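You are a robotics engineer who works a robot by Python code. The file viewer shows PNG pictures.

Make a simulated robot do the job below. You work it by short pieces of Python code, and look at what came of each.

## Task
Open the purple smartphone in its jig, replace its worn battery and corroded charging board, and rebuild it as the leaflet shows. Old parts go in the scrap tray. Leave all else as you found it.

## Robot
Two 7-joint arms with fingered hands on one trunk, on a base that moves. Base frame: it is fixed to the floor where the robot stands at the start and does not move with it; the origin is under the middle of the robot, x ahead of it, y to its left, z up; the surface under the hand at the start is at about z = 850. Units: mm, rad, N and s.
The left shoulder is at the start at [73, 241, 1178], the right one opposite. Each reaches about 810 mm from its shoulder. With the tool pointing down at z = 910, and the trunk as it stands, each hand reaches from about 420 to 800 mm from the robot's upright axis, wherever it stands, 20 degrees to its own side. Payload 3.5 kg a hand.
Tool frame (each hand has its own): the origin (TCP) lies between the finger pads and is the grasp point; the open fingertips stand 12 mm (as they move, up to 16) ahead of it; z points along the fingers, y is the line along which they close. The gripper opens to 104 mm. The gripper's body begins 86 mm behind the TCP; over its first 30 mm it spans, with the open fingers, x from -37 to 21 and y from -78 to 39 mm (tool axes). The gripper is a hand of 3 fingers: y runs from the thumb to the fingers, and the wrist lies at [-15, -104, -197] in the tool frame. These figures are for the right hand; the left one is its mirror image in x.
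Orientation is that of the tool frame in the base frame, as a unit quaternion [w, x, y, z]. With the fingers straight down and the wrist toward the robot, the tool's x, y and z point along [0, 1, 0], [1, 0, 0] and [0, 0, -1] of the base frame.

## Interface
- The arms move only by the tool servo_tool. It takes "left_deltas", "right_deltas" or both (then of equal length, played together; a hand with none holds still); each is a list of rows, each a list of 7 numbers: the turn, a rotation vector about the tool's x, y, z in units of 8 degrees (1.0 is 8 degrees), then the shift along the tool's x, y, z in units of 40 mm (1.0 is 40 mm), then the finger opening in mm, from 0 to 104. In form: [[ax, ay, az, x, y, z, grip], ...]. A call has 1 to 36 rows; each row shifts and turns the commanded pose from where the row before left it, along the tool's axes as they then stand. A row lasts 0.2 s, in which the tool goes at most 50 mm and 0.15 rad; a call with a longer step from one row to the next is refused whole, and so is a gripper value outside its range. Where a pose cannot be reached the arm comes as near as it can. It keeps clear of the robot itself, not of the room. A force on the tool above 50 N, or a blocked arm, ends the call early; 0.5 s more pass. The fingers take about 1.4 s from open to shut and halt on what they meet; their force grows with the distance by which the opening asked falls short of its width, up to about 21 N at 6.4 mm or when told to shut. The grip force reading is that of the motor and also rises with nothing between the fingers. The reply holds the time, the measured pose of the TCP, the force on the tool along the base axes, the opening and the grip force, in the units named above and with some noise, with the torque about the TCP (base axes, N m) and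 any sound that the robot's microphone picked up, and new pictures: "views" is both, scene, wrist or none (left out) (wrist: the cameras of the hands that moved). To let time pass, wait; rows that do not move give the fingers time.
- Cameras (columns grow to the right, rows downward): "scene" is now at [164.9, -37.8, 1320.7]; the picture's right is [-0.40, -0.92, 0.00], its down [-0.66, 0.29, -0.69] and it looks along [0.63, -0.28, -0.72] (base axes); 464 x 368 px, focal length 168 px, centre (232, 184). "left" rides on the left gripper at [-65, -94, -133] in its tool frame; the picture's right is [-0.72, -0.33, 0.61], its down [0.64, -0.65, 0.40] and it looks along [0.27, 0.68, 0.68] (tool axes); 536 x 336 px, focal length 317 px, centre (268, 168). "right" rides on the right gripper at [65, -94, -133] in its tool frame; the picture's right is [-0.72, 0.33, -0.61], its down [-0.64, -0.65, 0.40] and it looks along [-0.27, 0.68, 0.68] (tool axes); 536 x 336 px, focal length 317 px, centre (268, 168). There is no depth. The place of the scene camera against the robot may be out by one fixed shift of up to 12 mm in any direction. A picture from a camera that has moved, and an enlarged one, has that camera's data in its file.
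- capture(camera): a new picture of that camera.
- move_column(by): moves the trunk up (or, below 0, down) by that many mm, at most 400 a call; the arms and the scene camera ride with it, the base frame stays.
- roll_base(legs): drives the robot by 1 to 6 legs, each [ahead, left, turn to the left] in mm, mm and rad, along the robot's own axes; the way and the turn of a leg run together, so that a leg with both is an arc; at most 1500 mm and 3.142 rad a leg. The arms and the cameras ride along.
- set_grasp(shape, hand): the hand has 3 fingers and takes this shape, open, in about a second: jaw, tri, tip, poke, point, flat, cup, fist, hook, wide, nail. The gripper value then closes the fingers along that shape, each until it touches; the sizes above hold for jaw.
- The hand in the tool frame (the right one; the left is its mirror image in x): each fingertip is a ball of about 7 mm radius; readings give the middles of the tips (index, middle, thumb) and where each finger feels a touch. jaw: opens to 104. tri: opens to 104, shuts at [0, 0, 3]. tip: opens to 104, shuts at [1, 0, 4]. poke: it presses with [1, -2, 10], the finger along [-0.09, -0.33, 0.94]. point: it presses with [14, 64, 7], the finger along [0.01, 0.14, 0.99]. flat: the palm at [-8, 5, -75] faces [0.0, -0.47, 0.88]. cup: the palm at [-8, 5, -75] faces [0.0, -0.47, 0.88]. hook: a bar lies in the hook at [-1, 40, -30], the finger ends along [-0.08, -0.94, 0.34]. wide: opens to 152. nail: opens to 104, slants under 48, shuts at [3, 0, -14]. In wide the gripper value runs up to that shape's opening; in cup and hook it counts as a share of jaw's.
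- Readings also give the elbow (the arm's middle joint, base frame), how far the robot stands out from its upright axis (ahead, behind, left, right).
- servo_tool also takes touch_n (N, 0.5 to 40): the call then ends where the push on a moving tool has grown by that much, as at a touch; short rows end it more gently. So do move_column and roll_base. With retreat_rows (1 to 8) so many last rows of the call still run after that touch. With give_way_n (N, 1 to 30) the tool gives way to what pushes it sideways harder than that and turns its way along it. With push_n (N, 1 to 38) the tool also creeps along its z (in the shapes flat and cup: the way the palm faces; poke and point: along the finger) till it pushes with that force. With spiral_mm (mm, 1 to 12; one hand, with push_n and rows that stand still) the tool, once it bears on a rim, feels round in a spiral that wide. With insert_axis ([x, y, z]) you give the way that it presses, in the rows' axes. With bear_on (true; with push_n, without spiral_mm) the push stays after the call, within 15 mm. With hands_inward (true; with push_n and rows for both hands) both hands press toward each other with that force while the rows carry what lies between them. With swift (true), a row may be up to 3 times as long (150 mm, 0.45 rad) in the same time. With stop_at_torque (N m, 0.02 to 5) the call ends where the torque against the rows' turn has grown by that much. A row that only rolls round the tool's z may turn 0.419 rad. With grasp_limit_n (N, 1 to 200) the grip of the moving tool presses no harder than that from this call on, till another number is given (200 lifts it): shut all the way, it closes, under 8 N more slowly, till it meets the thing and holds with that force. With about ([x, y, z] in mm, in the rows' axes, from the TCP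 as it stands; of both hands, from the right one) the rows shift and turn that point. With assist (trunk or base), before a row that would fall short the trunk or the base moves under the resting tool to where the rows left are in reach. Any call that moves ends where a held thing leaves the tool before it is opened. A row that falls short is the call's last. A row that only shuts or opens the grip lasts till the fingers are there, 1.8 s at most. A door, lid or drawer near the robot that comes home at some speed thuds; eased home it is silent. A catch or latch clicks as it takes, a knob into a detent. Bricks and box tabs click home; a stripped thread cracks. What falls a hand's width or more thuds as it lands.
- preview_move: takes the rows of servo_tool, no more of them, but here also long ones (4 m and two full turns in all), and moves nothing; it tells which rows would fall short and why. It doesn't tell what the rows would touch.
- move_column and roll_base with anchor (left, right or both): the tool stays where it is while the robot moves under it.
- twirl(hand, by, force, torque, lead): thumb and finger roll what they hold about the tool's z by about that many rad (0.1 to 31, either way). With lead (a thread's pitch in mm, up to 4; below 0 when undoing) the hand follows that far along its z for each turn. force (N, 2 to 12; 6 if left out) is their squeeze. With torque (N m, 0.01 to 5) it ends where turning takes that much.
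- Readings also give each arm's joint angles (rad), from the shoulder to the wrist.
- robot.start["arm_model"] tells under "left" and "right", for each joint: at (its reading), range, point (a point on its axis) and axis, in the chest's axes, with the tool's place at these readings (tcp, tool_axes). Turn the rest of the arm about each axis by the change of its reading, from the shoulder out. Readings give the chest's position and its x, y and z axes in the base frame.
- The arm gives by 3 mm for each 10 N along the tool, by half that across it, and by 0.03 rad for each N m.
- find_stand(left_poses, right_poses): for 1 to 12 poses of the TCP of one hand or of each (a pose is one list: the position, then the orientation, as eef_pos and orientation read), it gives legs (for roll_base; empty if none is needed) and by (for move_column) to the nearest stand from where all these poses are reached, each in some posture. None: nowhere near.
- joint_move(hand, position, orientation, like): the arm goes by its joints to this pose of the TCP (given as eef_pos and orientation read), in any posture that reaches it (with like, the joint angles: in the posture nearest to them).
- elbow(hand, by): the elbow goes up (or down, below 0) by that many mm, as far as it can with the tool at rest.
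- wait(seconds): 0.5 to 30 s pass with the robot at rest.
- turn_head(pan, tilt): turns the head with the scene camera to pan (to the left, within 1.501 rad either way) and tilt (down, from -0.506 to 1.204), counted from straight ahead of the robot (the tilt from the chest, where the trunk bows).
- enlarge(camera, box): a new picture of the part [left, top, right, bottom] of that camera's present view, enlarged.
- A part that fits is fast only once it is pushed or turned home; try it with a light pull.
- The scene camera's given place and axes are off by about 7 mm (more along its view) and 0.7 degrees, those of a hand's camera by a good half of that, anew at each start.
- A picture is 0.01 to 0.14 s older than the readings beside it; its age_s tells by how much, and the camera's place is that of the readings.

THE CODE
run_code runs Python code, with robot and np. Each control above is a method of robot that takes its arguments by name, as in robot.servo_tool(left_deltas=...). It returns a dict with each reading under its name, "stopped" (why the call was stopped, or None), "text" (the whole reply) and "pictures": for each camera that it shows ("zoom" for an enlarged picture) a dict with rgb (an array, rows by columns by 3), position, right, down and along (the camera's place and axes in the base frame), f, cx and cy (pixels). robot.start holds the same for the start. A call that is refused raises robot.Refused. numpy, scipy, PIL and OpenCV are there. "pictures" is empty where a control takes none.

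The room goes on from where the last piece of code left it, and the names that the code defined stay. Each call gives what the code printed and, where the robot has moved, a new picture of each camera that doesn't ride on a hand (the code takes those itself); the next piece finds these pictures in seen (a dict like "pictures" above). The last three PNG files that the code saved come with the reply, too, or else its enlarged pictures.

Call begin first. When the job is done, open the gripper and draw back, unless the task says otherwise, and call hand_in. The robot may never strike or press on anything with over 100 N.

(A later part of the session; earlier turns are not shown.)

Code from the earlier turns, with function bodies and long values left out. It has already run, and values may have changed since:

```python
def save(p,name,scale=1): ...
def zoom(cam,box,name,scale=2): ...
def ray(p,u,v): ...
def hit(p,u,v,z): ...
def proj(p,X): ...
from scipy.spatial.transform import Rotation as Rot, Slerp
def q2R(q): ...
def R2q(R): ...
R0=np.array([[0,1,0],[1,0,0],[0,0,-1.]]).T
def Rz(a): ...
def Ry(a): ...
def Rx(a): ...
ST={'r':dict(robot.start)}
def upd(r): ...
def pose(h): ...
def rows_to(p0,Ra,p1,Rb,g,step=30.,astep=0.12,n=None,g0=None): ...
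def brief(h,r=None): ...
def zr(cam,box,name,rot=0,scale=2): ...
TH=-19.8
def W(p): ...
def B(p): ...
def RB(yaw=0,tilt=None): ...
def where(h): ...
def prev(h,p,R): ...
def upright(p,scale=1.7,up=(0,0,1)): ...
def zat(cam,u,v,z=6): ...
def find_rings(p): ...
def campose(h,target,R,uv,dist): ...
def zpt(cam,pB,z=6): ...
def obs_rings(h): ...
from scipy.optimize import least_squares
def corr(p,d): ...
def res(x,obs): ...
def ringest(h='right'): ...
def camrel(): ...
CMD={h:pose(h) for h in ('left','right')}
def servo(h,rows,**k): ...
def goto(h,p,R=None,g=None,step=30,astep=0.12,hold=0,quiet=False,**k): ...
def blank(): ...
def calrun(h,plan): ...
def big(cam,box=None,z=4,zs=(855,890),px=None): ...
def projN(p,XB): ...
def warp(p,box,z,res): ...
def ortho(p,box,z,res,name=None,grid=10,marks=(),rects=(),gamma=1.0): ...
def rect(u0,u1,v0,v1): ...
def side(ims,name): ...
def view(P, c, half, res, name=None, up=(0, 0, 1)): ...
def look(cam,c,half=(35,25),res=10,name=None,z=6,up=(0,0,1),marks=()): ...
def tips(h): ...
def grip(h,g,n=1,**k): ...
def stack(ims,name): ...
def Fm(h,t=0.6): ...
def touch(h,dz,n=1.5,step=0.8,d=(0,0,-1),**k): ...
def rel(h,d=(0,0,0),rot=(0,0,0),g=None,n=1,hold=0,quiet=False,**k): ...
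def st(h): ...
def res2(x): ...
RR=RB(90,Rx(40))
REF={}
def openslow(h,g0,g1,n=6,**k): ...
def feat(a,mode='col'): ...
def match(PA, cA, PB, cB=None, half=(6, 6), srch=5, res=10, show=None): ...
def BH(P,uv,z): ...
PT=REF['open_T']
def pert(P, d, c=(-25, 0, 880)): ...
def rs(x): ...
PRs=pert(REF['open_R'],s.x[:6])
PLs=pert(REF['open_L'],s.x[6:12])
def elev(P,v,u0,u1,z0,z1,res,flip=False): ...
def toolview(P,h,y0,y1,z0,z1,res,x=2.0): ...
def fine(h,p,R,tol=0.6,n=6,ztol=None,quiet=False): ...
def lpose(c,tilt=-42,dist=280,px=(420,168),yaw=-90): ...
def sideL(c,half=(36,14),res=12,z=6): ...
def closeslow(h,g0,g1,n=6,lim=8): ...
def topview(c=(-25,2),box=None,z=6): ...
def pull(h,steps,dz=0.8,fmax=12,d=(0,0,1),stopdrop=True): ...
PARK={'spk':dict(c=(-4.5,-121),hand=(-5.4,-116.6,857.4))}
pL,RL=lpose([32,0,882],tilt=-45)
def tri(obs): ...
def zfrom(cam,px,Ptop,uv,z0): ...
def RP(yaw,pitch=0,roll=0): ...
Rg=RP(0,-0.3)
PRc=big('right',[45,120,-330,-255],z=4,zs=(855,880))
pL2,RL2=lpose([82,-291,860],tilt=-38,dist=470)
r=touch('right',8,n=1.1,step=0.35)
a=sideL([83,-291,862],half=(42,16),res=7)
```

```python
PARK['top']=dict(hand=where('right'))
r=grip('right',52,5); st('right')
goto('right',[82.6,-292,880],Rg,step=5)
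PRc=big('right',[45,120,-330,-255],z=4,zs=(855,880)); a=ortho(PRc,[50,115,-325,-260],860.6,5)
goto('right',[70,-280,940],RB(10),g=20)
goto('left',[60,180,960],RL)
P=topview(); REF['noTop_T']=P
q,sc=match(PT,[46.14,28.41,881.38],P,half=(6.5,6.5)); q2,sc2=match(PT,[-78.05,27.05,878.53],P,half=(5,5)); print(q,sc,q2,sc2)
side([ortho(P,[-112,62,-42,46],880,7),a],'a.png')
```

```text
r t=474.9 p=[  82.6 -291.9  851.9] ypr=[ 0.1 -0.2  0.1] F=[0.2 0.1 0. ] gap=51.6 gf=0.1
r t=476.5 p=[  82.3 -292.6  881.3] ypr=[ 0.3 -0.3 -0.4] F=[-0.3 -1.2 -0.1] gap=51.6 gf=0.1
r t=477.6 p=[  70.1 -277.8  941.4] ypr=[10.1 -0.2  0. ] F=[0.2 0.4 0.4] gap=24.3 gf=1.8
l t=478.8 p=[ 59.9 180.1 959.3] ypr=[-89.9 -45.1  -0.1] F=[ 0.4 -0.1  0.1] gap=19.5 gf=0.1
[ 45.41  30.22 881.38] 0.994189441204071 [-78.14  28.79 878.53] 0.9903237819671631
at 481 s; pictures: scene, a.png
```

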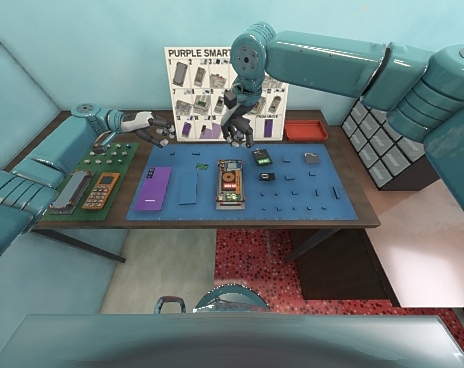

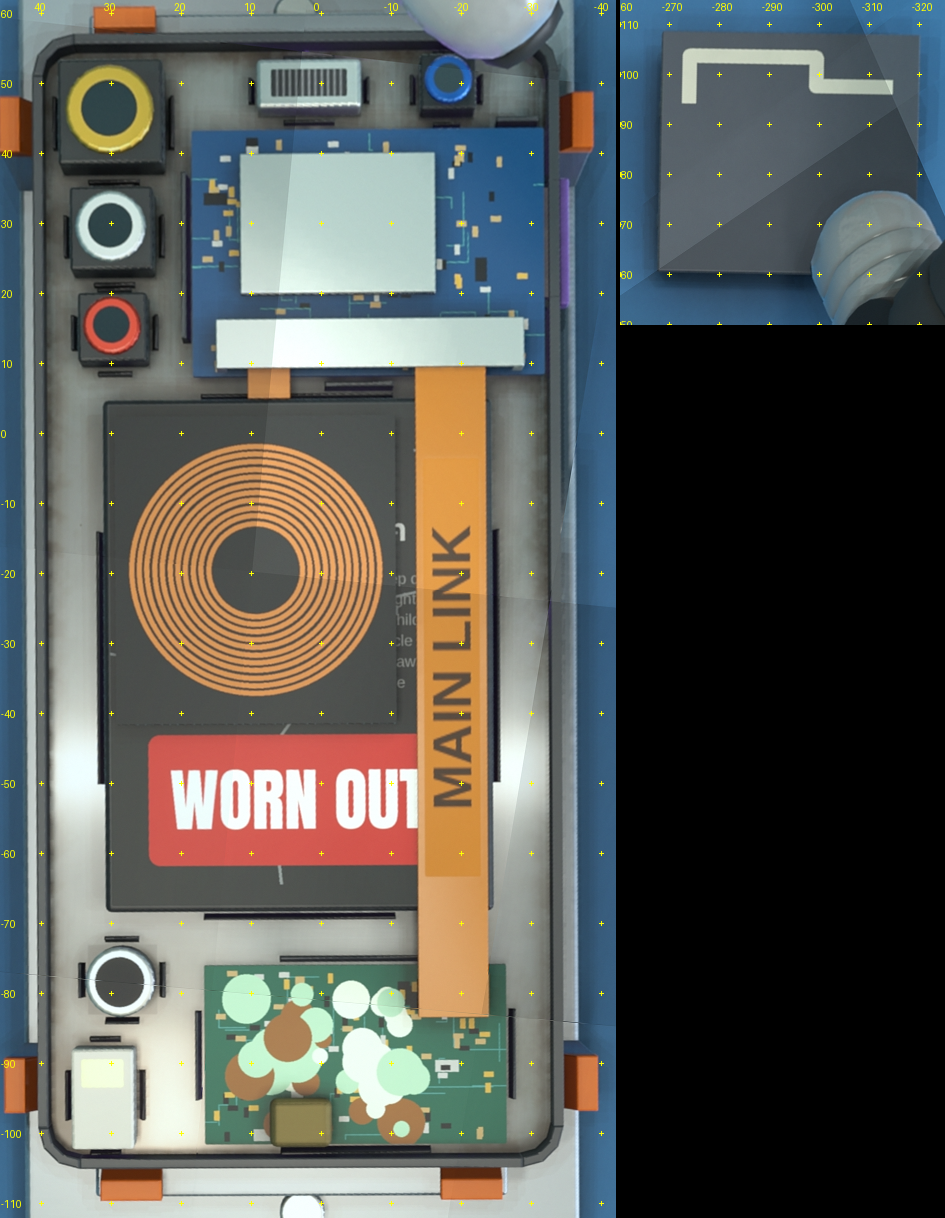

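```python
LM=dict(yel=([46.14,28.41,881.38],(6.5,6.5)),wht=([29.87,28.25,880.92],(5.5,5.5)),red=([15.94,27.97,880.21],(4.5,4.5)),mot=([-78.05,27.05,878.53],(5,5)),jack=([-91.02,29.51,878.91],(2.8,3.8)))
def reg(P,ref,lms,srch=5,minsc=0.7,pri=(1.5,3.0),verbose=True,it=1):
    # refine the pose of picture P so that landmarks (list of (c,half[,ref])) match the reference picture
    for _ in range(it):
        obs=[]
        for L in lms:
            c,hf=L[:2]; rf=L[2] if len(L)>2 else ref
            q,sc=match(rf,c,P,half=hf,srch=srch)
            if sc>minsc: obs.append((np.array(c,float),projN(P,q),sc))
        def f(x):
            Q=pert(P,x); o=[]
            for c,uv,sc in obs: o+=list((projN(Q,c)-uv)*np.linalg.norm(W(c)-P['position'])/P['f']/0.1)
            return np.r_[o,x[:3]/pri[0],x[3:]/pri[1]]
        s=least_squares(f,np.zeros(6),loss='soft_l1')
        P=pert(P,s.x)
        if verbose: print('reg',s.x.round(2),'n',len(obs),'res',(np.hypot(*(s.fun[:-6].reshape(-1,2).T))*0.1).round(2),'sc',np.round([o[2] for o in obs],2))
    return P
extra=[([-18.9,7.5,881.4],(19,19)),([-52,10,879.65],(8,10)),([-44,-20.6,880.45],(10,4)),([-20,-20.6,880.45],(8,4))]
PT2=reg(REF['noTop_T'],PT,list(LM.values())+extra); REF['T2']=PT2
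goto('right',[20,-150,1000],RB(70))
goto('right',*( [campose('right',[-25,-10,880],RR,(110,168),300),RR] ),hold=4)
PR2=big('right',[-112,62,-42,45],z=6,zs=(870,885))
p,R=REF['L_pose']; goto('left',p,R,hold=4)
PL2=big('left',[-112,62,-42,45],z=6,zs=(870,885))
PR2=reg(PR2,PRs,list(LM.values())[:4]+extra,srch=7); PL2=reg(PL2,PLs,list(LM.values())+extra,srch=7); REF['R2']=PR2; REF['L2']=PL2
stack([view(PR2,[20,-10,879],(40,15),12),view(PL2,[20,5,879],(40,15),12),view(PR2,[-80,-12,878],(30,13),15),view(PL2,[-80,0,878],(30,13),15)],'a.png')
```

```text
reg [ 0.19 -1.9   1.28  0.13 -0.15 -0.91] n 9 res [0.01 0.01 0.01 0.03 0.07 0.02 0.03 0.01 0.  ] sc [0.99 0.99 1.   0.99 0.97 0.92 0.99 1.   0.99]
r t=483.1 p=[  22.4 -150.1 1000.7] ypr=[70.  -0.1 -0.1] F=[-0.4 -0.5  0.6] gap=21.0 gf=0.1
r t=485.4 p=[  64.6 -129.2  952.9] ypr=[ 89.8 -39.7   0.1] F=[ 0.1 -0.2 -0.1] gap=21.0 gf=0.0
l t=486.7 p=[ 59.7 122.7 942.7] ypr=[-90.  -42.2  -0.1] F=[ 0.  -0.3 -0.1] gap=19.5 gf=0.1
reg [ 0.06 -1.06 -1.01 -1.79 -2.94  3.77] n 8 res [0.04 0.03 0.02 0.15 0.01 0.09 0.04 0.03] sc [0.79 0.92 0.84 0.76 0.82 0.94 0.95 0.98]
reg [ 1.88 -1.04  0.22 -0.8  -2.61 -3.23] n 9 res [0.01 0.01 0.01 0.02 0.02 0.02 0.01 0.05 0.03] sc [0.73 0.84 0.88 0.95 0.89 0.94 0.9  0.98 0.99]
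at 487 s; pictures: scene, a.png
```

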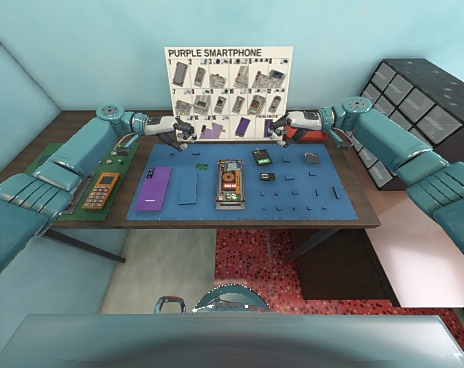

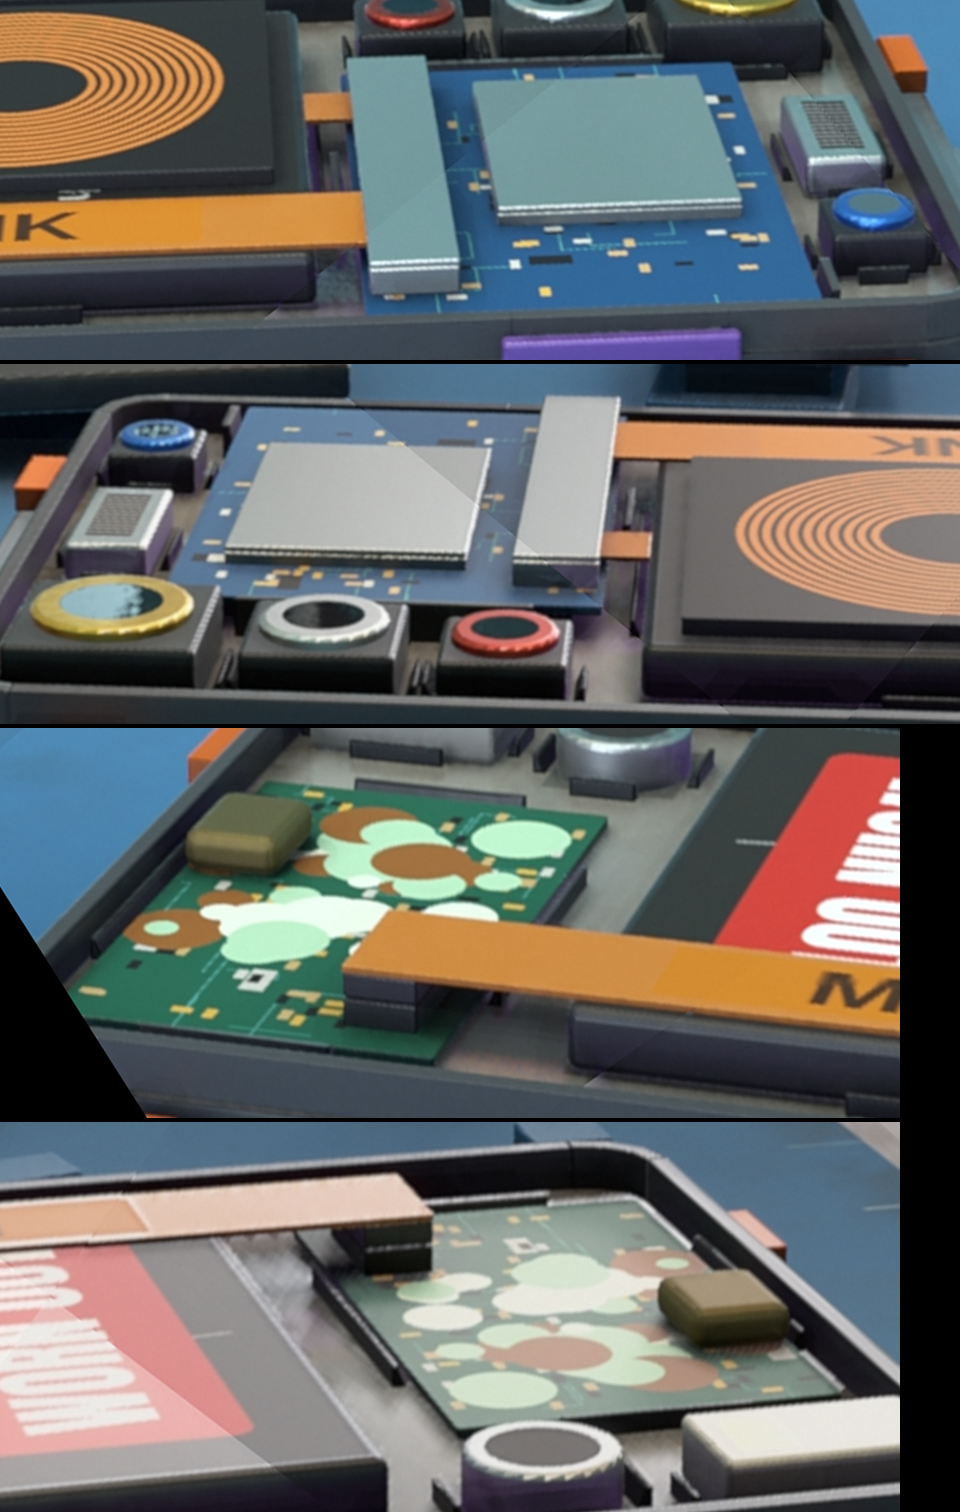

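```python
v1=view(PR2,[20,-10,879],(40,15),12).info['cam']; v2=view(PL2,[20,5,879],(40,15),12).info['cam']; v3=view(PR2,[-80,-12,878],(30,13),15).info['cam']; v4=view(PL2,[-80,0,878],(30,13),15).info['cam']
def t2(a,b,A=v1,Bc=v2,oa=0,ob=364): return tri([(A,(a[0],a[1]-oa)),(Bc,(b[0],b[1]-ob))]).round(2)
for n,a,b in (('brk RN',(371,260),(620,398)),('brk RF',(458,258),(546,396)),('brk LN',(347,58),(599,560)),('brk LF',(426,56),(514,557)),('shield RN',(497,207),(491,448)),('shield RF',(741,199),(270,443)),('shield LN',(472,81),(468,555)),('shield LF',(698,75),(226,548)),('main LF',(730,62),(165,592)),('coil RF',(273,170),(692,456))): print(n,t2(a,b))
for n,a,b in (('flex RN',(343,967),(401,1174)),('flex LN',(389,909),(432,1211)),('brd LF',(606,817),(459,1427)),('brd LN',(268,783),(841,1393)),('brd RN',(68,1021),(637,1196)),('bat RN',(572,1006),(213,1238))): print(n,t2(a,b,v3,v4,728,1122))
side([ortho(PT2,[0,25,-38,24],880.6,11,grid=5)],'a.png'); ortho(PT2,[-106,-64,-38,24],876.2,11,'b.png',grid=5)
```

```text
brk RN [  9.99 -30.39 881.32]
brk RF [ 16.8  -30.48 881.31]
brk LN [  9.75  13.69 880.94]
brk LF [ 16.71  13.55 880.97]
shield RN [ 20.85 -18.06 880.07]
shield RF [ 40.79 -17.91 880.08]
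shield LN [ 20.65  10.14 879.83]
shield LF [ 40.72  10.   879.85]
main LF [ 44.63  16.84 878.32]
coil RF [  2.82 -12.59 881.54]
flex RN [-83.22 -25.59 880.17]
flex LN [-83.04 -16.05 880.32]
brd LF [-76.45  15.1  875.78]
brd LN [-102.17   15.08  875.62]
brd RN [-101.51  -28.51  875.75]
bat RN [-68.77 -22.21 877.71]
at 487 s; pictures: a.png, b.png
```

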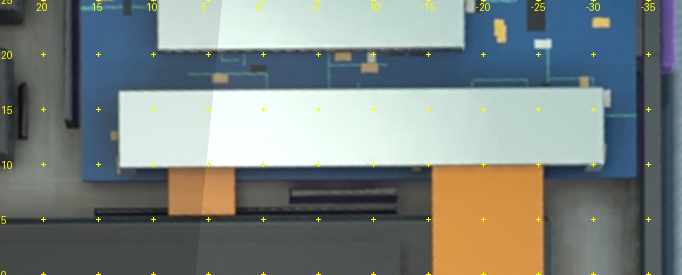

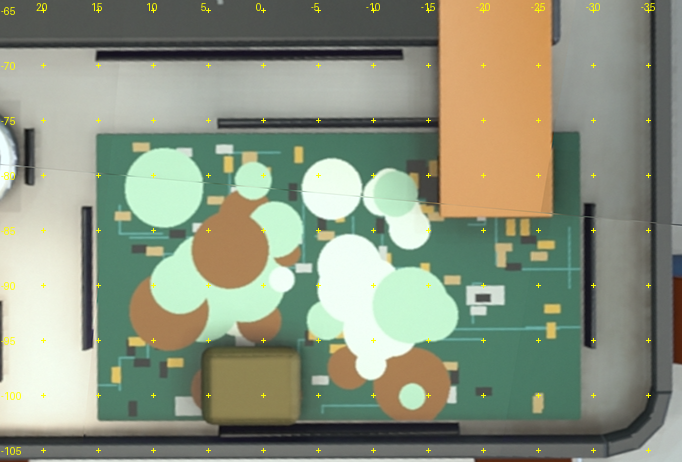

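```python
pL,RL=lpose([-19,5,881],tilt=-45); goto('left',pL,RL)
goto('right',[0,-60,960],RB(40),g=50)
Rg=RP(0,0)
goto('right',[-20,12,910],Rg,g=50); grip('right',43,3)
goto('right',[-20,12,886],Rg,step=8)
fine('right',[-20,12,880],Rg,tol=0.6,n=3); print(ST['r']['right_fingertips'])
def regR(box,lms,ref=None,z=5,**k):
    P=big('right',box,z=z,zs=(872,890)); Q=reg(P,ref or PT2,lms,**k)
    p,R=pose('right'); Q['dpose']=(P,p,R); return Q
def truetcp(Q):
    P,p,R=Q['dpose']; A=np.array([P['right'],P['down'],P['along']]).T; A2=np.array([Q['right'],Q['down'],Q['along']]).T
    M=A2@A.T; return B(Q['position']+M@(p-P['position'])), Rot.from_matrix(Rz(TH).T@M@R@R0.T).as_euler('ZYX',degrees=True)
Q=regR([-100,60,-20,45],list(LM.values())); print(truetcp(Q))
a=sideL([-19,9,884],half=(42,12),res=11); REF['coil']=dict(R=Q,L=a.info['P'])
stack([a,ortho(Q,[-60,25,-30,45],881.4,7)],'a.png')
```

```text
l t=487.4 p=[ 63.6 112.4 934.8] ypr=[-90.1 -45.   -0.1] F=[ 0.  -0.1  0.4] gap=19.5 gf=0.1
r t=489.9 p=[  1.1 -58.9 959.7] ypr=[40.   0.1 -0.1] F=[ 0.5 -0.   0. ] gap=50.4 gf=0.0
r t=491.6 p=[-21.6  12.7 910.1] ypr=[-0.3  0.2 -0.3] F=[ 0.8 -0.  -0.4] gap=50.4 gf=0.0
r t=494.2 p=[-20.3  12.2 885.7] ypr=[ 0.   0.2 -0.1] F=[-0.3 -0.1 -0.1] gap=43.8 gf=0.1
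r t=497.8 p=[-19.1  11.6 880.3] ypr=[-0.1  0.1  0.4] F=[0.4 0.  0.1] gap=43.8 gf=0.0
[[1.0, 28.2, -14.3], [-9.2, -3.7, -47.5], [2.3, -29.1, -15.0]]
reg [-0.3  -0.39 -0.1  -0.02  0.13  0.35] n 2 res [0.03 0.03] sc [0.8  0.85]
(array([-19.37,  11.24, 880.19]), array([-0.13,  0.16,  0.38]))
at 498 s; pictures: scene, a.png
```

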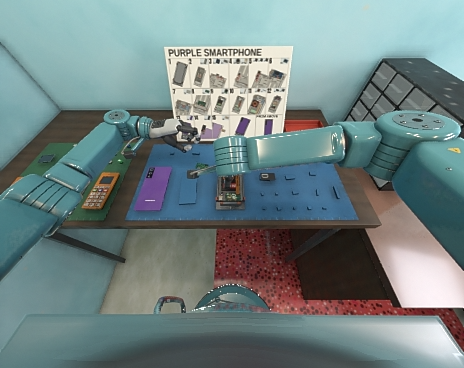

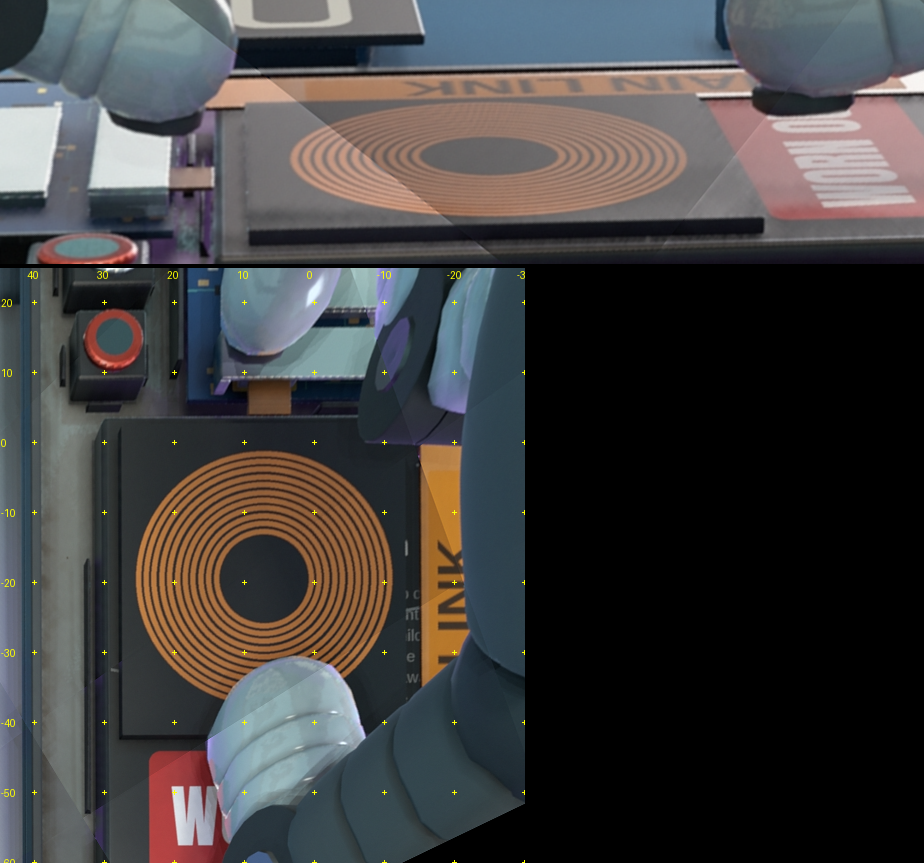

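```python
fine('right',[-21.0,10.8,877.5],Rg,tol=0.5,n=4)
a=sideL([-19,9,883],half=(42,10),res=11)
r=touch('right',7,n=1.5,step=0.4); print(Fm('right'),where('right')[0],ST['r'].get('right_touch'),ST['r']['right_fingertips'])
stack([a,sideL([-19,9,883],half=(42,10),res=11)],'a.png')
```

```text
r t=502.3 p=[-20.7   9.2 877.9] ypr=[-0.1  0.1  0.4] F=[0.1 0.1 0. ] gap=43.8 gf=0.0
r t=505.7 p=[-20.6  10.5 874.3] ypr=[-0.2  0.1  0.3] F=[ 0.7 -0.5  1.7] gap=42.8 gf=0.1 right_touch: [[3.6, 29.9, -7.3], -, -] TOUCHED
[-0.29 -0.22  1.61] [-20.56  10.45 874.3 ] [[4.2, 30.0, -7.2], None, None] [[1.0, 28.2, -14.3], [-9.2, -3.7, -47.5], [2.3, -29.1, -15.0]]
at 506 s; pictures: scene, a.png
```

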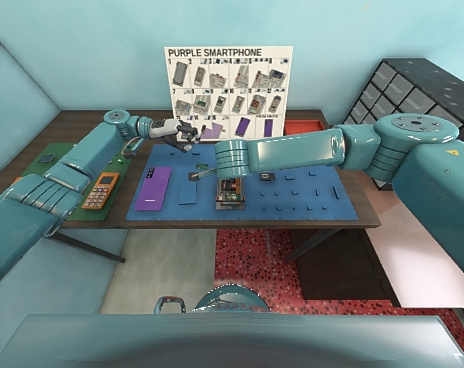

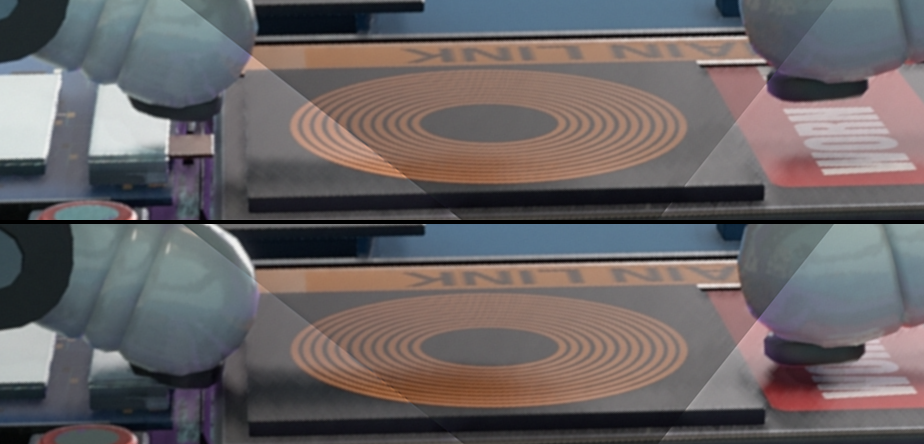

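```python
for i in range(4):
    r=rel('right',(-0.1,0,-0.35),rot=(0,-0.55,0),hold=2)
    t=r.get('right_touch')
    if t and t[2] is not None: break
sideL([-19,9,883],half=(42,10),res=11).save('a.png')
```

```text
r t=507.0 p=[-22.3  10.7 873.3] ypr=[-0.2 -0.5  0.3] F=[0.2 0.2 1.6] gap=43.5 gf=0.1 right_touch: [[-0.4, 26.5, -7.6], -, -]
r t=507.8 p=[-22.1  10.6 873.6] ypr=[-0.2 -1.   0.4] F=[ 0.1 -0.1  0.4] gap=42.5 gf=0.1 right_touch: [[3.3, 29.4, -7.3], -, -]
r t=508.9 p=[-21.9  10.5 873.5] ypr=[-0.2 -1.3  0.3] F=[ 0.1 -0.1  2.1] gap=42.7 gf=0.1 right_touch: [-, -, [-2.0, -25.5, -7.1]]
at 509 s; pictures: scene, a.png
```

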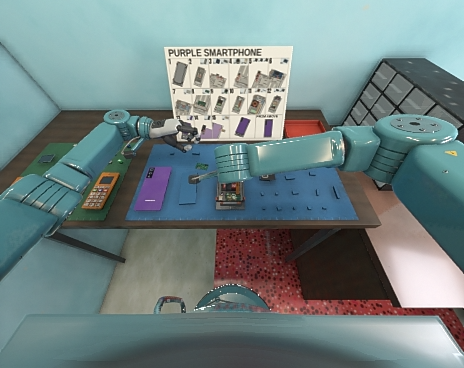

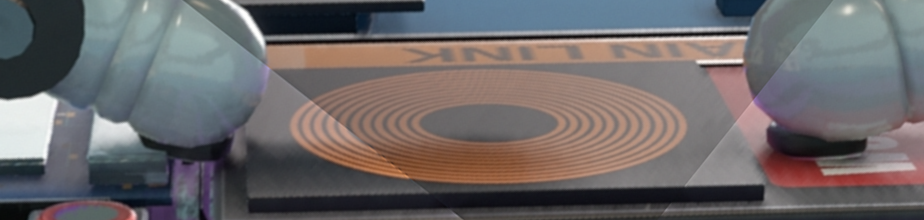

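```python
r=grip('right',33,6,grasp_limit_n=5); st('right'); print(r['right_fingertips'])
sideL([-19,9,883],half=(42,10),res=11).save('a.png')
```

```text
r t=510.6 p=[-22.2   9.9 872.5] ypr=[-0.2 -1.3  0.3] F=[ 1.6 -0.4  1.6] gap=41.0 gf=4.9 right_touch: [[-2.9, 23.0, -7.4], -, [-1.4, -22.4, -8.1]]
[[1.8, 26.7, -13.8], [-9.2, -2.4, -57.4], [1.5, -27.3, -15.7]]
at 511 s; pictures: scene, a.png
```

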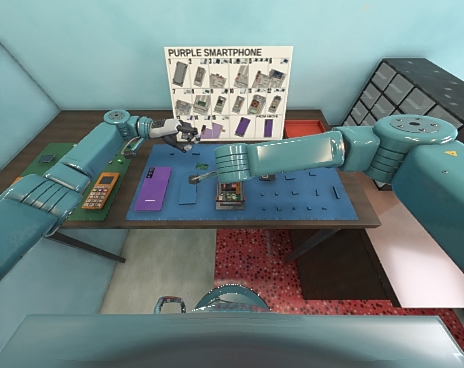

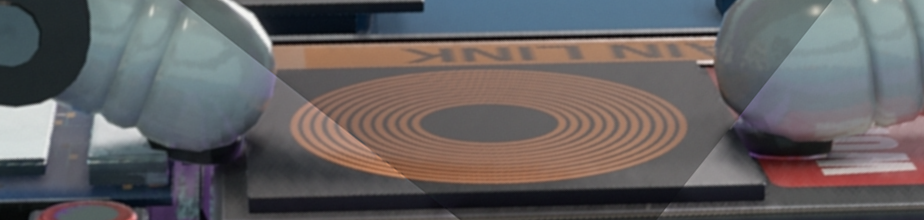

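```python
rel('right',(0.8,0,0),hold=2,grasp_limit_n=9)
r=pull('right',9,dz=0.5,fmax=6)
sideL([-19,9,883],half=(42,10),res=11).save('a.png')
```

```text
r t=511.3 p=[-22.3   9.7 872.7] ypr=[ 0.  -1.4  0.3] F=[ 1.9 -0.3  1.5] gap=39.5 gf=8.8 right_touch: [[-2.8, 23.6, -7.5], -, [-2.0, -21.9, -8.3]]
r t=512.0 p=[-22.2   9.9 872.7] ypr=[ 0.  -1.4  0.3] F=[ 0.7 -2.6  0.8] gap=39.4 gf=9.0 right_touch: [[-3.5, 22.3, -7.5], -, [-1.5, -21.7, -7.7]]
       [1.8, 26.7, -13.8] [1.5, -27.2, -15.1]
r t=512.7 p=[-22.2  10.  872.7] ypr=[ 0.  -1.4  0.3] F=[ 0.4 -2.4  1. ] gap=39.4 gf=8.7 right_touch: [[-2.6, 23.0, -7.9], -, [-1.6, -20.3, -8.6]]
       [1.8, 26.7, -13.8] [1.5, -27.2, -15.1]
r t=513.4 p=[-22.1   9.8 873. ] ypr=[ 0.1 -1.4  0.2] F=[ 0.4 -0.9 -1.4] gap=39.0 gf=9.2 right_touch: [[-2.7, 22.5, -7.9], -, [-2.4, -21.4, -6.8]]
       [1.8, 26.7, -13.8] [1.5, -27.2, -15.1]
r t=514.1 p=[-22.2  11.  873.3] ypr=[ 0.1 -1.4  0.2] F=[ 0.2 -0.9 -2. ] gap=38.7 gf=9.2 right_touch: [[-2.2, 23.3, -8.2], -, [-1.6, -21.5, -7.1]]
       [1.8, 26.7, -13.8] [1.5, -27.2, -15.1]
r t=514.9 p=[-20.3   9.9 874.9] ypr=[-0.2 -1.5  0.5] F=[ 0.3 -0.1  0.3] gap=38.5 gf=8.4 right_touch: [[-3.1, 23.1, -7.7], -, [-2.4, -20.7, -8.2]] heard: pop
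       [1.8, 26.7, -13.8] [1.8, -27.2, -15.3]
at 515 s; pictures: scene, a.png
```

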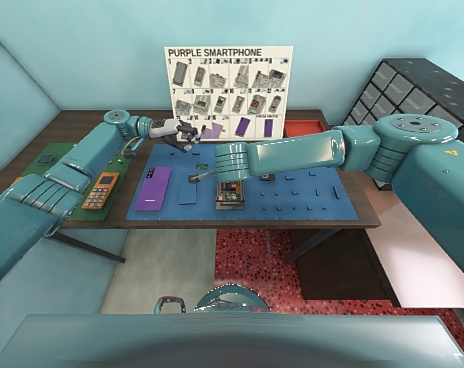

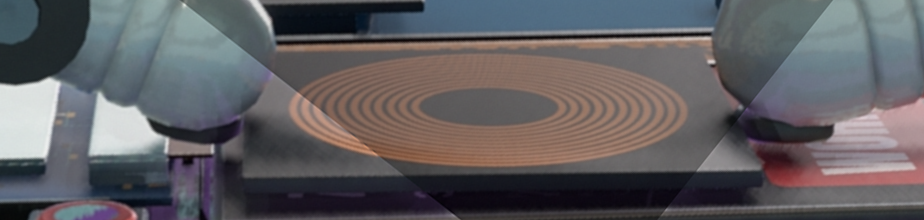

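```python
r=rel('right',(0,0,8),n=3,hold=1,grasp_limit_n=6); a=sideL([-19,9,889],half=(42,10),res=9)
assert not r['stopped']
goto('right',[-20,10,920],Rg,step=8)
Rg=RP(0,-0.6)
goto('right',[80.5,-201,920],Rg,step=16)
goto('right',[80.5,-201,858],Rg,step=9,hold=2)
r=touch('right',9,n=1.2,step=0.35); print(Fm('right'),where('right')[0],ST['r'].get('right_touch'))
b=sideL([81,-203,862],half=(42,16),res=8)
stack([a,b],'a.png')
```

```text
r t=515.7 p=[-20.9  10.5 882.6] ypr=[-0.2 -1.5  0.5] F=[ 0.2 -0.9 -0.1] gap=37.7 gf=6.1 right_touch: [[-3.0, 22.6, -7.2], -, [-3.1, -21.0, -7.5]]
r t=517.1 p=[-20.    9.6 918.7] ypr=[ 0.3 -0.  -0.2] F=[ 1.3 -0.1  0.1] gap=37.9 gf=5.6 right_touch: [[-3.2, 22.5, -7.0], -, [-3.1, -20.6, -6.7]]
r t=520.5 p=[  81.3 -202.   919.4] ypr=[ 0.  -0.5 -0.1] F=[ 0.5  0.2 -0.4] gap=37.8 gf=5.8 right_touch: [[-3.0, 22.6, -7.4], -, [-1.9, -21.4, -7.0]]
r t=522.6 p=[  79.4 -201.6  862.3] ypr=[ 0.  -0.6 -0.1] F=[ 0.1  0.1 -0.6] gap=31.3 gf=0.1 stopped in row 9 (right hand): the held thing left the tool; the commanded pose is now the measured one
r t=528.1 p=[  79.8 -202.1  854.9] ypr=[-0.1 -0.6 -0.1] F=[0.2 0.1 0. ] gap=32.4 gf=0.0 right_touch: [[4.5, 20.0, -6.1], -, -] TOUCHED
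[-0.06  0.08  0.55] [  79.82 -202.22  854.9 ] [[5.2, 20.1, -6.0], None, None]
at 529 s; pictures: scene, a.png
```

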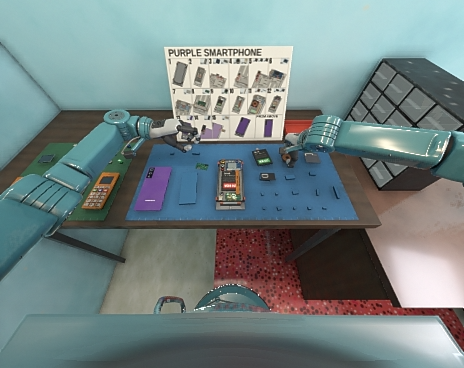

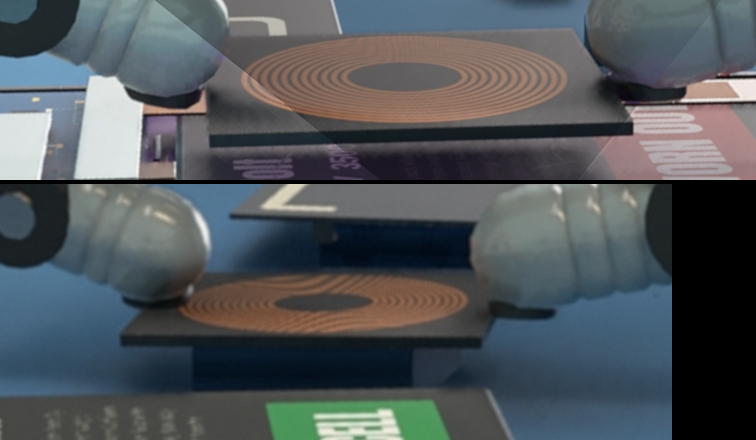

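```python
CMD['right']=pose('right')
rel('right',(0,0,25),n=5); 
PRc=big('right',[45,120,-240,-165],z=4,zs=(855,880)); ortho(PRc,[48,118,-238,-168],861.2,6,'a.png')
goto('right',[60,-180,930],RB(0),g=20)
```

```text
r t=529.9 p=[  81.3 -202.1  879.8] ypr=[ 0.  -0.6 -0.1] F=[ 0.2 -0.2  0.5] gap=32.6 gf=0.1
r t=530.8 p=[  60.4 -179.7  929.6] ypr=[-0.2  0.1 -0.1] F=[-0.1 -0.3 -0.2] gap=21.9 gf=4.1
at 531 s; pictures: scene, a.png
```

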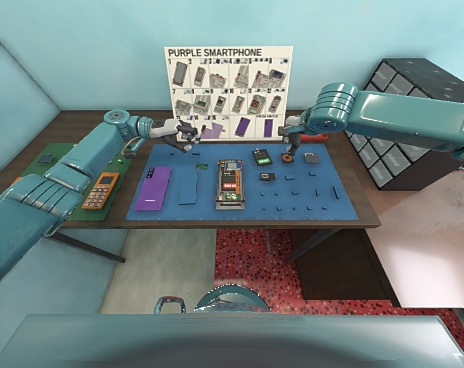

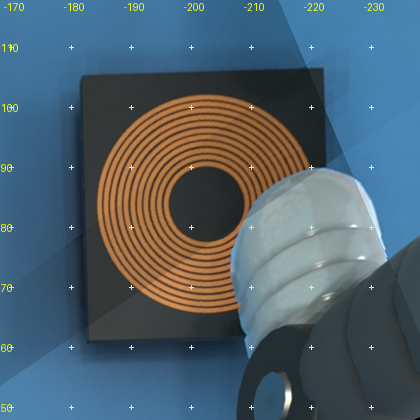

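```python
PARK['coil']=dict(c=(84,-202.3),yaw=1.5)
pL,RL=lpose([10,-5,881],tilt=-46); goto('left',pL,RL)
Rg=RP(0,-3)
goto('right',[13,-7,915],Rg,g=20); grip('right',10,3)
goto('right',[13,-7,886],Rg,step=8)
fine('right',[13.3,-7,879],Rg,tol=0.6,n=3); print(ST['r']['right_fingertips'])
LM2=list(LM.values())+[([-52,10,879.65],(8,10))]
Q=regR([-100,60,-35,45],LM2,minsc=0.6); print(truetcp(Q))
a=sideL([13,-5,883],half=(30,11),res=15); REF['brk']=dict(R=Q,L=a.info['P'])
stack([a,ortho(Q,[-15,55,-35,40],881.1,7)],'a.png')
```

```text
l t=531.8 p=[ 92.3 102.6 932. ] ypr=[-90.  -45.8  -0.1] F=[ 0.2 -0.5 -0.1] gap=19.5 gf=0.1
r t=533.4 p=[ 12.6  -7.  914.8] ypr=[-0.1 -2.7 -0.1] F=[ 0.3 -0.3 -0.1] gap=21.3 gf=0.0
r t=536.0 p=[ 12.7  -6.9 885.3] ypr=[-0.1 -2.7 -0.1] F=[-1.1  0.8 -0.2] gap=10.5 gf=0.0
r t=536.9 p=[ 13.1  -6.6 879.7] ypr=[ 0.4 -3.2 -0. ] F=[ 0.3 -0.4 -0.2] gap=10.5 gf=0.0
[[3.2, 11.8, -12.6], [-8.9, -4.6, -47.3], [1.9, -13.0, -15.6]]
reg [ 0.62 -1.36  1.22  0.08 -0.12  0.42] n 3 res [0.03 0.01 0.03] sc [0.91 0.92 0.81]
(array([ 13.72,  -7.9 , 880.93]), array([ 0.45, -3.22, -0.02]))
at 537 s; pictures: scene, a.png
```

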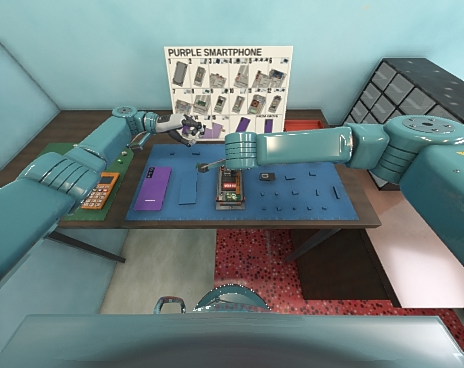

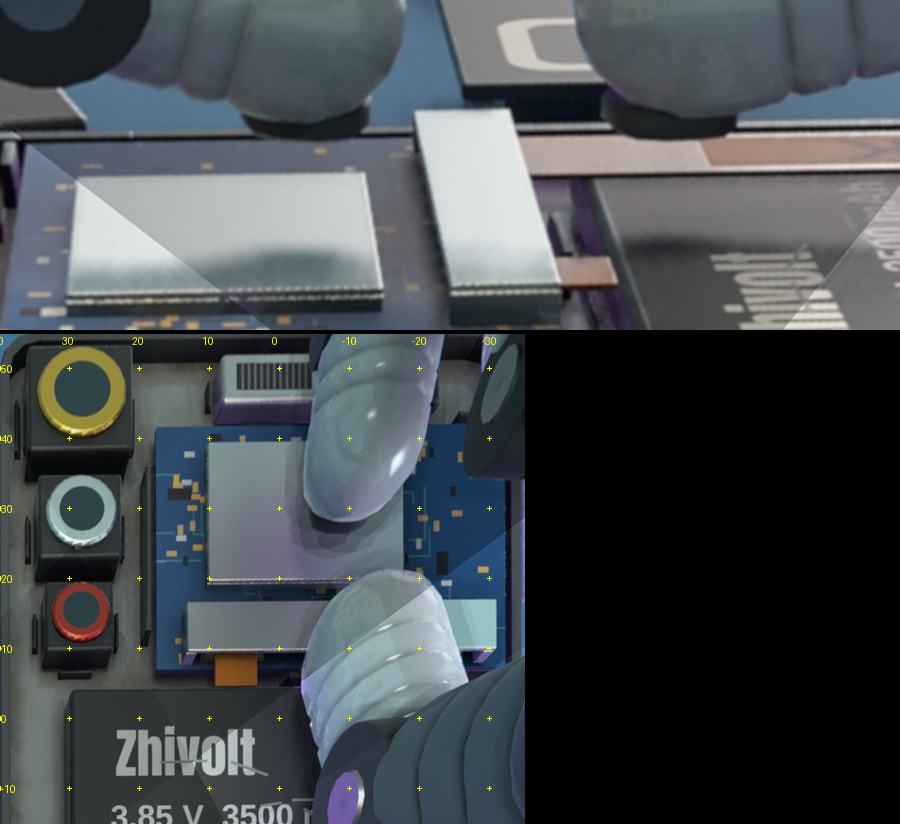

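```python
def preload(h,F,step=0.35,n=8):
    for i in range(n):
        f=Fm(h,0.5)[2]
        if f>=F: break
        rel(h,(0,0,-step),hold=1,quiet=True)
    st(h)
r=touch('right',9,n=1.3,step=0.4); preload('right',1.6)
a=sideL([13,-5,883],half=(30,9),res=15)
r=grip('right',0,6,grasp_limit_n=4); st('right'); print(r['right_fingertips'])
stack([a,sideL([13,-5,883],half=(30,9),res=15)],'a.png')
```

```text
r t=541.5 p=[ 15.2  -6.7 872.5] ypr=[ 0.4 -3.1  0. ] F=[ 0.1 -0.2 -0.3] gap=10.5 gf=0.0 right_touch: [-, -, [2.0, -13.1, -7.4]] TOUCHED
r t=544.1 p=[ 16.   -7.1 872.6] ypr=[ 0.4 -3.2  0.1] F=[0.  0.1 2. ] gap=10.6 gf=0.1 right_touch: [[7.4, 8.3, -7.7], -, [1.4, -12.7, -7.2]]
r t=545.9 p=[ 14.3  -7.4 872.6] ypr=[ 0.4 -3.1  0. ] F=[ 1.3 -0.4  1.9] gap=2.4 gf=3.8 right_touch: [[2.7, 4.0, -8.2], -, [5.5, -8.1, -8.1]]
[[4.8, 6.8, -13.4], [-9.6, -4.3, -54.9], [3.6, -11.4, -16.0]]
at 546 s; pictures: scene, a.png
```

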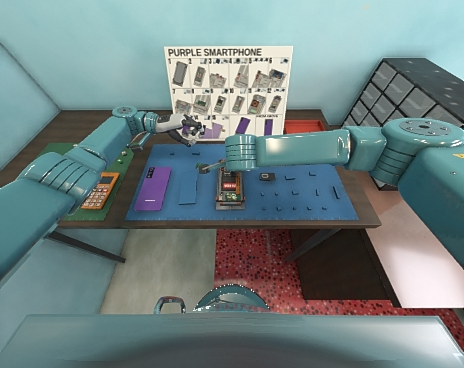

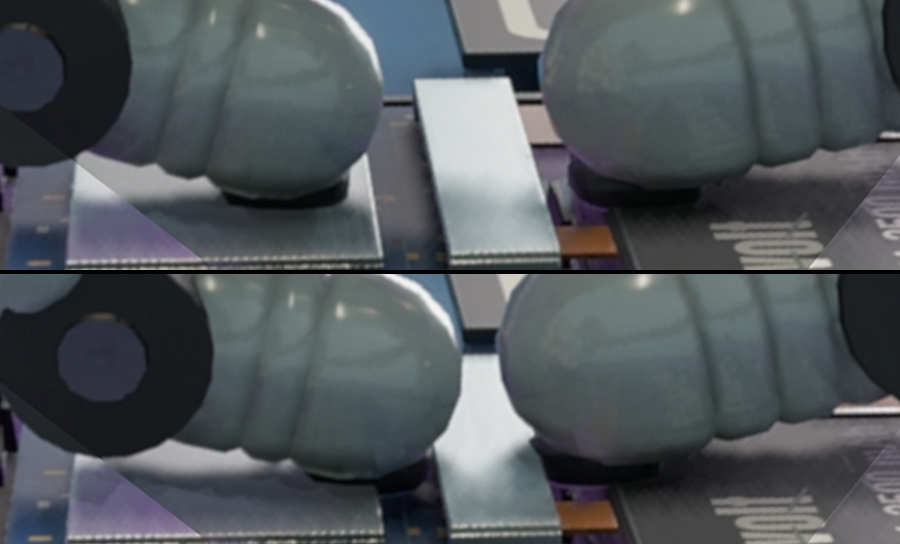

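```python
rel('right',(0.4,0,0),hold=2,grasp_limit_n=8)
r=pull('right',10,dz=0.5,fmax=6)
sideL([13,-5,884],half=(30,10),res=15).save('a.png')
```

```text
r t=546.6 p=[ 14.5  -7.8 872.6] ypr=[ 0.5 -3.1  0. ] F=[ 0.8 -0.4  2.3] gap=1.4 gf=8.0 right_touch: [[2.9, 1.4, -7.7], -, [5.2, -6.3, -9.0]] heard: pop
r t=547.3 p=[ 14.3  -7.9 872.7] ypr=[ 0.5 -3.1  0. ] F=[ 0.4 -0.3  1.1] gap=1.0 gf=8.3 right_touch: [[3.1, 0.2, -9.0], -, [5.2, -5.8, -8.9]]
       [4.1, 5.8, -13.5] [2.8, -9.5, -16.1]
r t=548.0 p=[ 14.1  -6.7 872.6] ypr=[ 0.4 -3.1  0. ] F=[ 0.1 -0.1  0.1] gap=0.9 gf=8.3 right_touch: [[3.1, 0.4, -7.6], -, [3.3, -6.2, -9.0]]
       [4.1, 5.8, -13.5] [2.8, -9.5, -16.1]
r t=548.7 p=[ 14.2  -6.8 872.6] ypr=[ 0.4 -3.1  0. ] F=[ 0.3  0.3 -0. ] gap=0.9 gf=8.3 right_touch: [[3.5, 0.5, -7.9], -, [3.2, -5.5, -8.9]]
       [4.1, 5.8, -13.5] [2.8, -9.5, -16.1]
r t=549.4 p=[ 14.6  -7.7 874.5] ypr=[ 0.4 -3.1  0. ] F=[-0.3 -0.   0.3] gap=0.9 gf=8.0 right_touch: [[2.1, 0.9, -8.6], -, [3.1, -6.0, -9.6]]
       [4.1, 5.8, -13.5] [2.8, -9.5, -16.1]
r t=550.1 p=[ 14.7  -7.9 874.5] ypr=[ 0.4 -3.1  0. ] F=[-0.4  0.2 -0.1] gap=0.9 gf=7.9 right_touch: [[3.5, 0.1, -8.3], -, [3.6, -6.4, -8.9]]
       [4.1, 5.8, -13.5] [2.8, -9.5, -16.1]
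r t=550.8 p=[ 14.   -7.1 875.5] ypr=[ 0.4 -3.1  0. ] F=[ 0.3 -0.6 -0.1] gap=0.9 gf=7.9 right_touch: [[3.1, 1.1, -7.6], -, [2.7, -6.3, -9.5]]
       [4.1, 5.8, -13.5] [2.8, -9.5, -16.1]
r t=551.5 p=[ 14.1  -7.2 875.4] ypr=[ 0.4 -3.1  0. ] F=[ 0.1 -0.4  0.3] gap=0.9 gf=8.1 right_touch: [[2.8, 0.8, -7.8], -, [3.7, -5.5, -8.7]]
       [4.1, 5.8, -13.5] [2.8, -9.5, -16.1]
r t=552.2 p=[ 14.4  -7.  875.9] ypr=[ 0.4 -3.1  0. ] F=[0.1 0.4 0.1] gap=0.9 gf=8.2 right_touch: [[2.6, 1.4, -7.9], -, [3.4, -6.2, -8.9]]
       [4.1, 5.8, -13.5] [2.8, -9.5, -16.1]
r t=552.9 p=[ 14.4  -7.  875.8] ypr=[ 0.4 -3.1  0. ] F=[ 0.1 -0.1  0.4] gap=0.9 gf=7.8 right_touch: [[3.3, 0.9, -7.1], -, [3.0, -6.7, -9.0]]
       [4.1, 5.8, -13.5] [2.8, -9.5, -16.1]
r t=553.6 p=[ 14.4  -6.7 877.8] ypr=[ 0.4 -3.1  0. ] F=[-0.2  0.2 -0. ] gap=0.9 gf=7.8 right_touch: [[3.1, 0.3, -7.5], -, [2.9, -5.9, -9.3]]
       [4.1, 5.8, -13.5] [2.8, -9.5, -16.1]
at 554 s; pictures: scene, a.png
```

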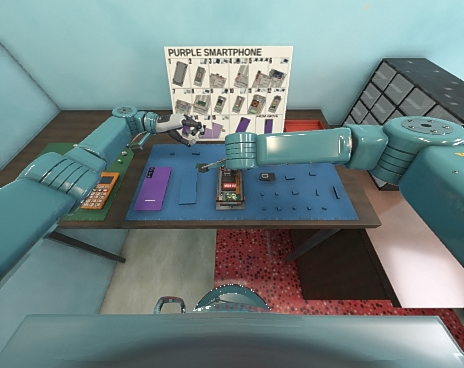

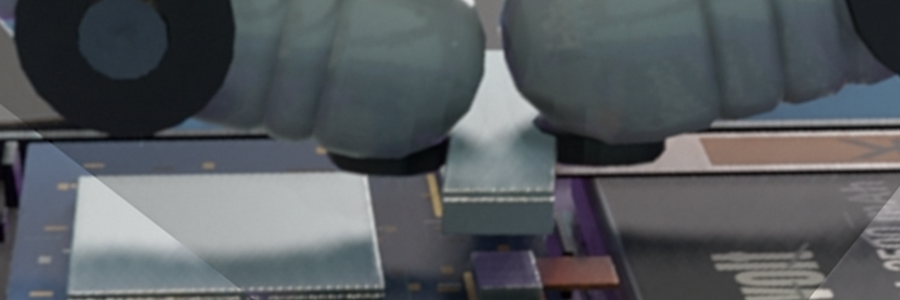

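```python
class Halt(Exception): pass
def go(h,p,R=None,**k):
    r=goto(h,p,R,**k)
    if r['stopped']: raise Halt(r['stopped'])
    return r
go('right',[14,-7,905],Rg,step=8,grasp_limit_n=6)
pL3,RL3=lpose([-30,80,856],tilt=-36,dist=300); print(pL3)
go('left',pL3+[0,0,10],RL3); go('left',pL3,RL3)
go('right',[-30,80,905],Rg,step=16)
go('right',[-30,80,852],Rg,step=9,hold=1)
r=touch('right',12,n=1.2,step=0.4); print(Fm('right'),where('right')[0],ST['r'].get('right_touch'))
sideL([-30,80,856],half=(30,12),res=12).save('a.png')
```

```text
r t=554.8 p=[ 13.4  -7.2 905.7] ypr=[-0.1 -2.8 -0. ] F=[-0.2  0.3 -0.2] gap=0.6 gf=6.1 right_touch: [[0.2, 1.0, -7.6], -, [2.9, -5.5, -9.2]]
[ 55.4  195.28 933.85]
l t=556.1 p=[ 54.3 194.6 944.1] ypr=[-89.8 -36.2   0.2] F=[-0.2  0.9  0.7] gap=19.5 gf=0.0 right_touch: [[1.8, 1.1, -7.5], -, [2.4, -5.6, -9.2]]
l t=556.7 p=[ 55.3 195.9 934.8] ypr=[-90.4 -35.7   0.2] F=[-0.   0.4  0.6] gap=19.5 gf=0.1 right_touch: [[1.0, 1.0, -8.3], -, [3.0, -5.7, -9.6]]
r t=558.5 p=[-32.   79.5 905.9] ypr=[-0.2 -2.8  0. ] F=[ 0.3  0.1 -0.5] gap=0.6 gf=5.8 right_touch: [[1.2, 1.3, -7.9], -, [1.5, -6.4, -9.1]]
r t=560.1 p=[-30.8  79.7 852.3] ypr=[-0.1 -3.1 -0.1] F=[-0.4  1.2  0.5] gap=0.6 gf=6.0 right_touch: [[0.7, 0.7, -7.7], -, [2.0, -6.3, -8.3]]
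r t=563.9 p=[-31.  80. 847.] ypr=[-0.1 -3.1 -0.1] F=[-0.1 -0.7  1. ] gap=0.6 gf=6.2 right_touch: [[0.5, 1.7, -8.0], -, [4.2, -5.1, -9.8]] TOUCHED
[-0.35  0.01  0.85] [-31.04  80.02 847.  ] [[0.5, 0.5, -8.2], None, [4.0, -6.8, -9.1]]
at 564 s; pictures: scene, a.png
```

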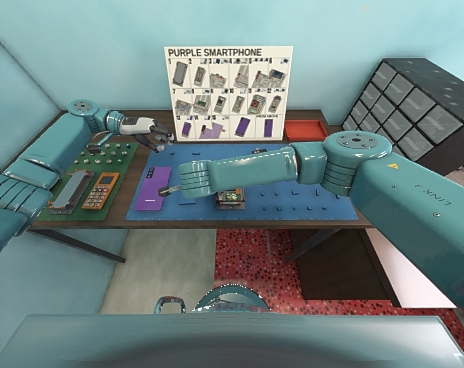

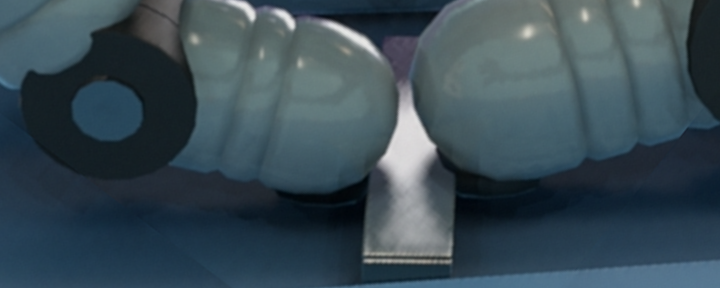

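```python
PARK['brk']=dict(hand=where('right'))
r=grip('right',14,5); st('right')
go('right',[-31,80,870],Rg,step=5)
PRc=big('right',[-60,0,45,115],z=4,zs=(850,865)); a=ortho(PRc,[-55,-5,48,112],854.5,6)
go('right',[-20,60,930],RB(10),g=20)
P=topview(); PT3=reg(P,PT2,list(LM.values())+extra[1:]); REF['T3']=PT3
side([ortho(PT3,[-90,25,-38,38],880.2,8),a],'a.png')
```

```text
r t=566.0 p=[-31.   80.  846.8] ypr=[-0.1 -3.1 -0.1] F=[ 0.  -0.1  0.2] gap=15.0 gf=0.0
r t=567.4 p=[-29.5  78.1 868.9] ypr=[-0.1 -3.1 -0.1] F=[-0.7 -0.   0.2] gap=15.0 gf=0.1
r t=568.5 p=[-19.4  60.  930.3] ypr=[ 9.8 -0.1  0.2] F=[-0.  -0.2  0.1] gap=19.9 gf=0.2
reg [-0.68 -0.86  0.17 -0.06  0.43 -0.74] n 8 res [0.01 0.   0.   0.01 0.02 0.   0.01 0.01] sc [1.   1.   1.   1.   0.98 0.99 1.   0.99]
at 571 s; pictures: scene, a.png
```

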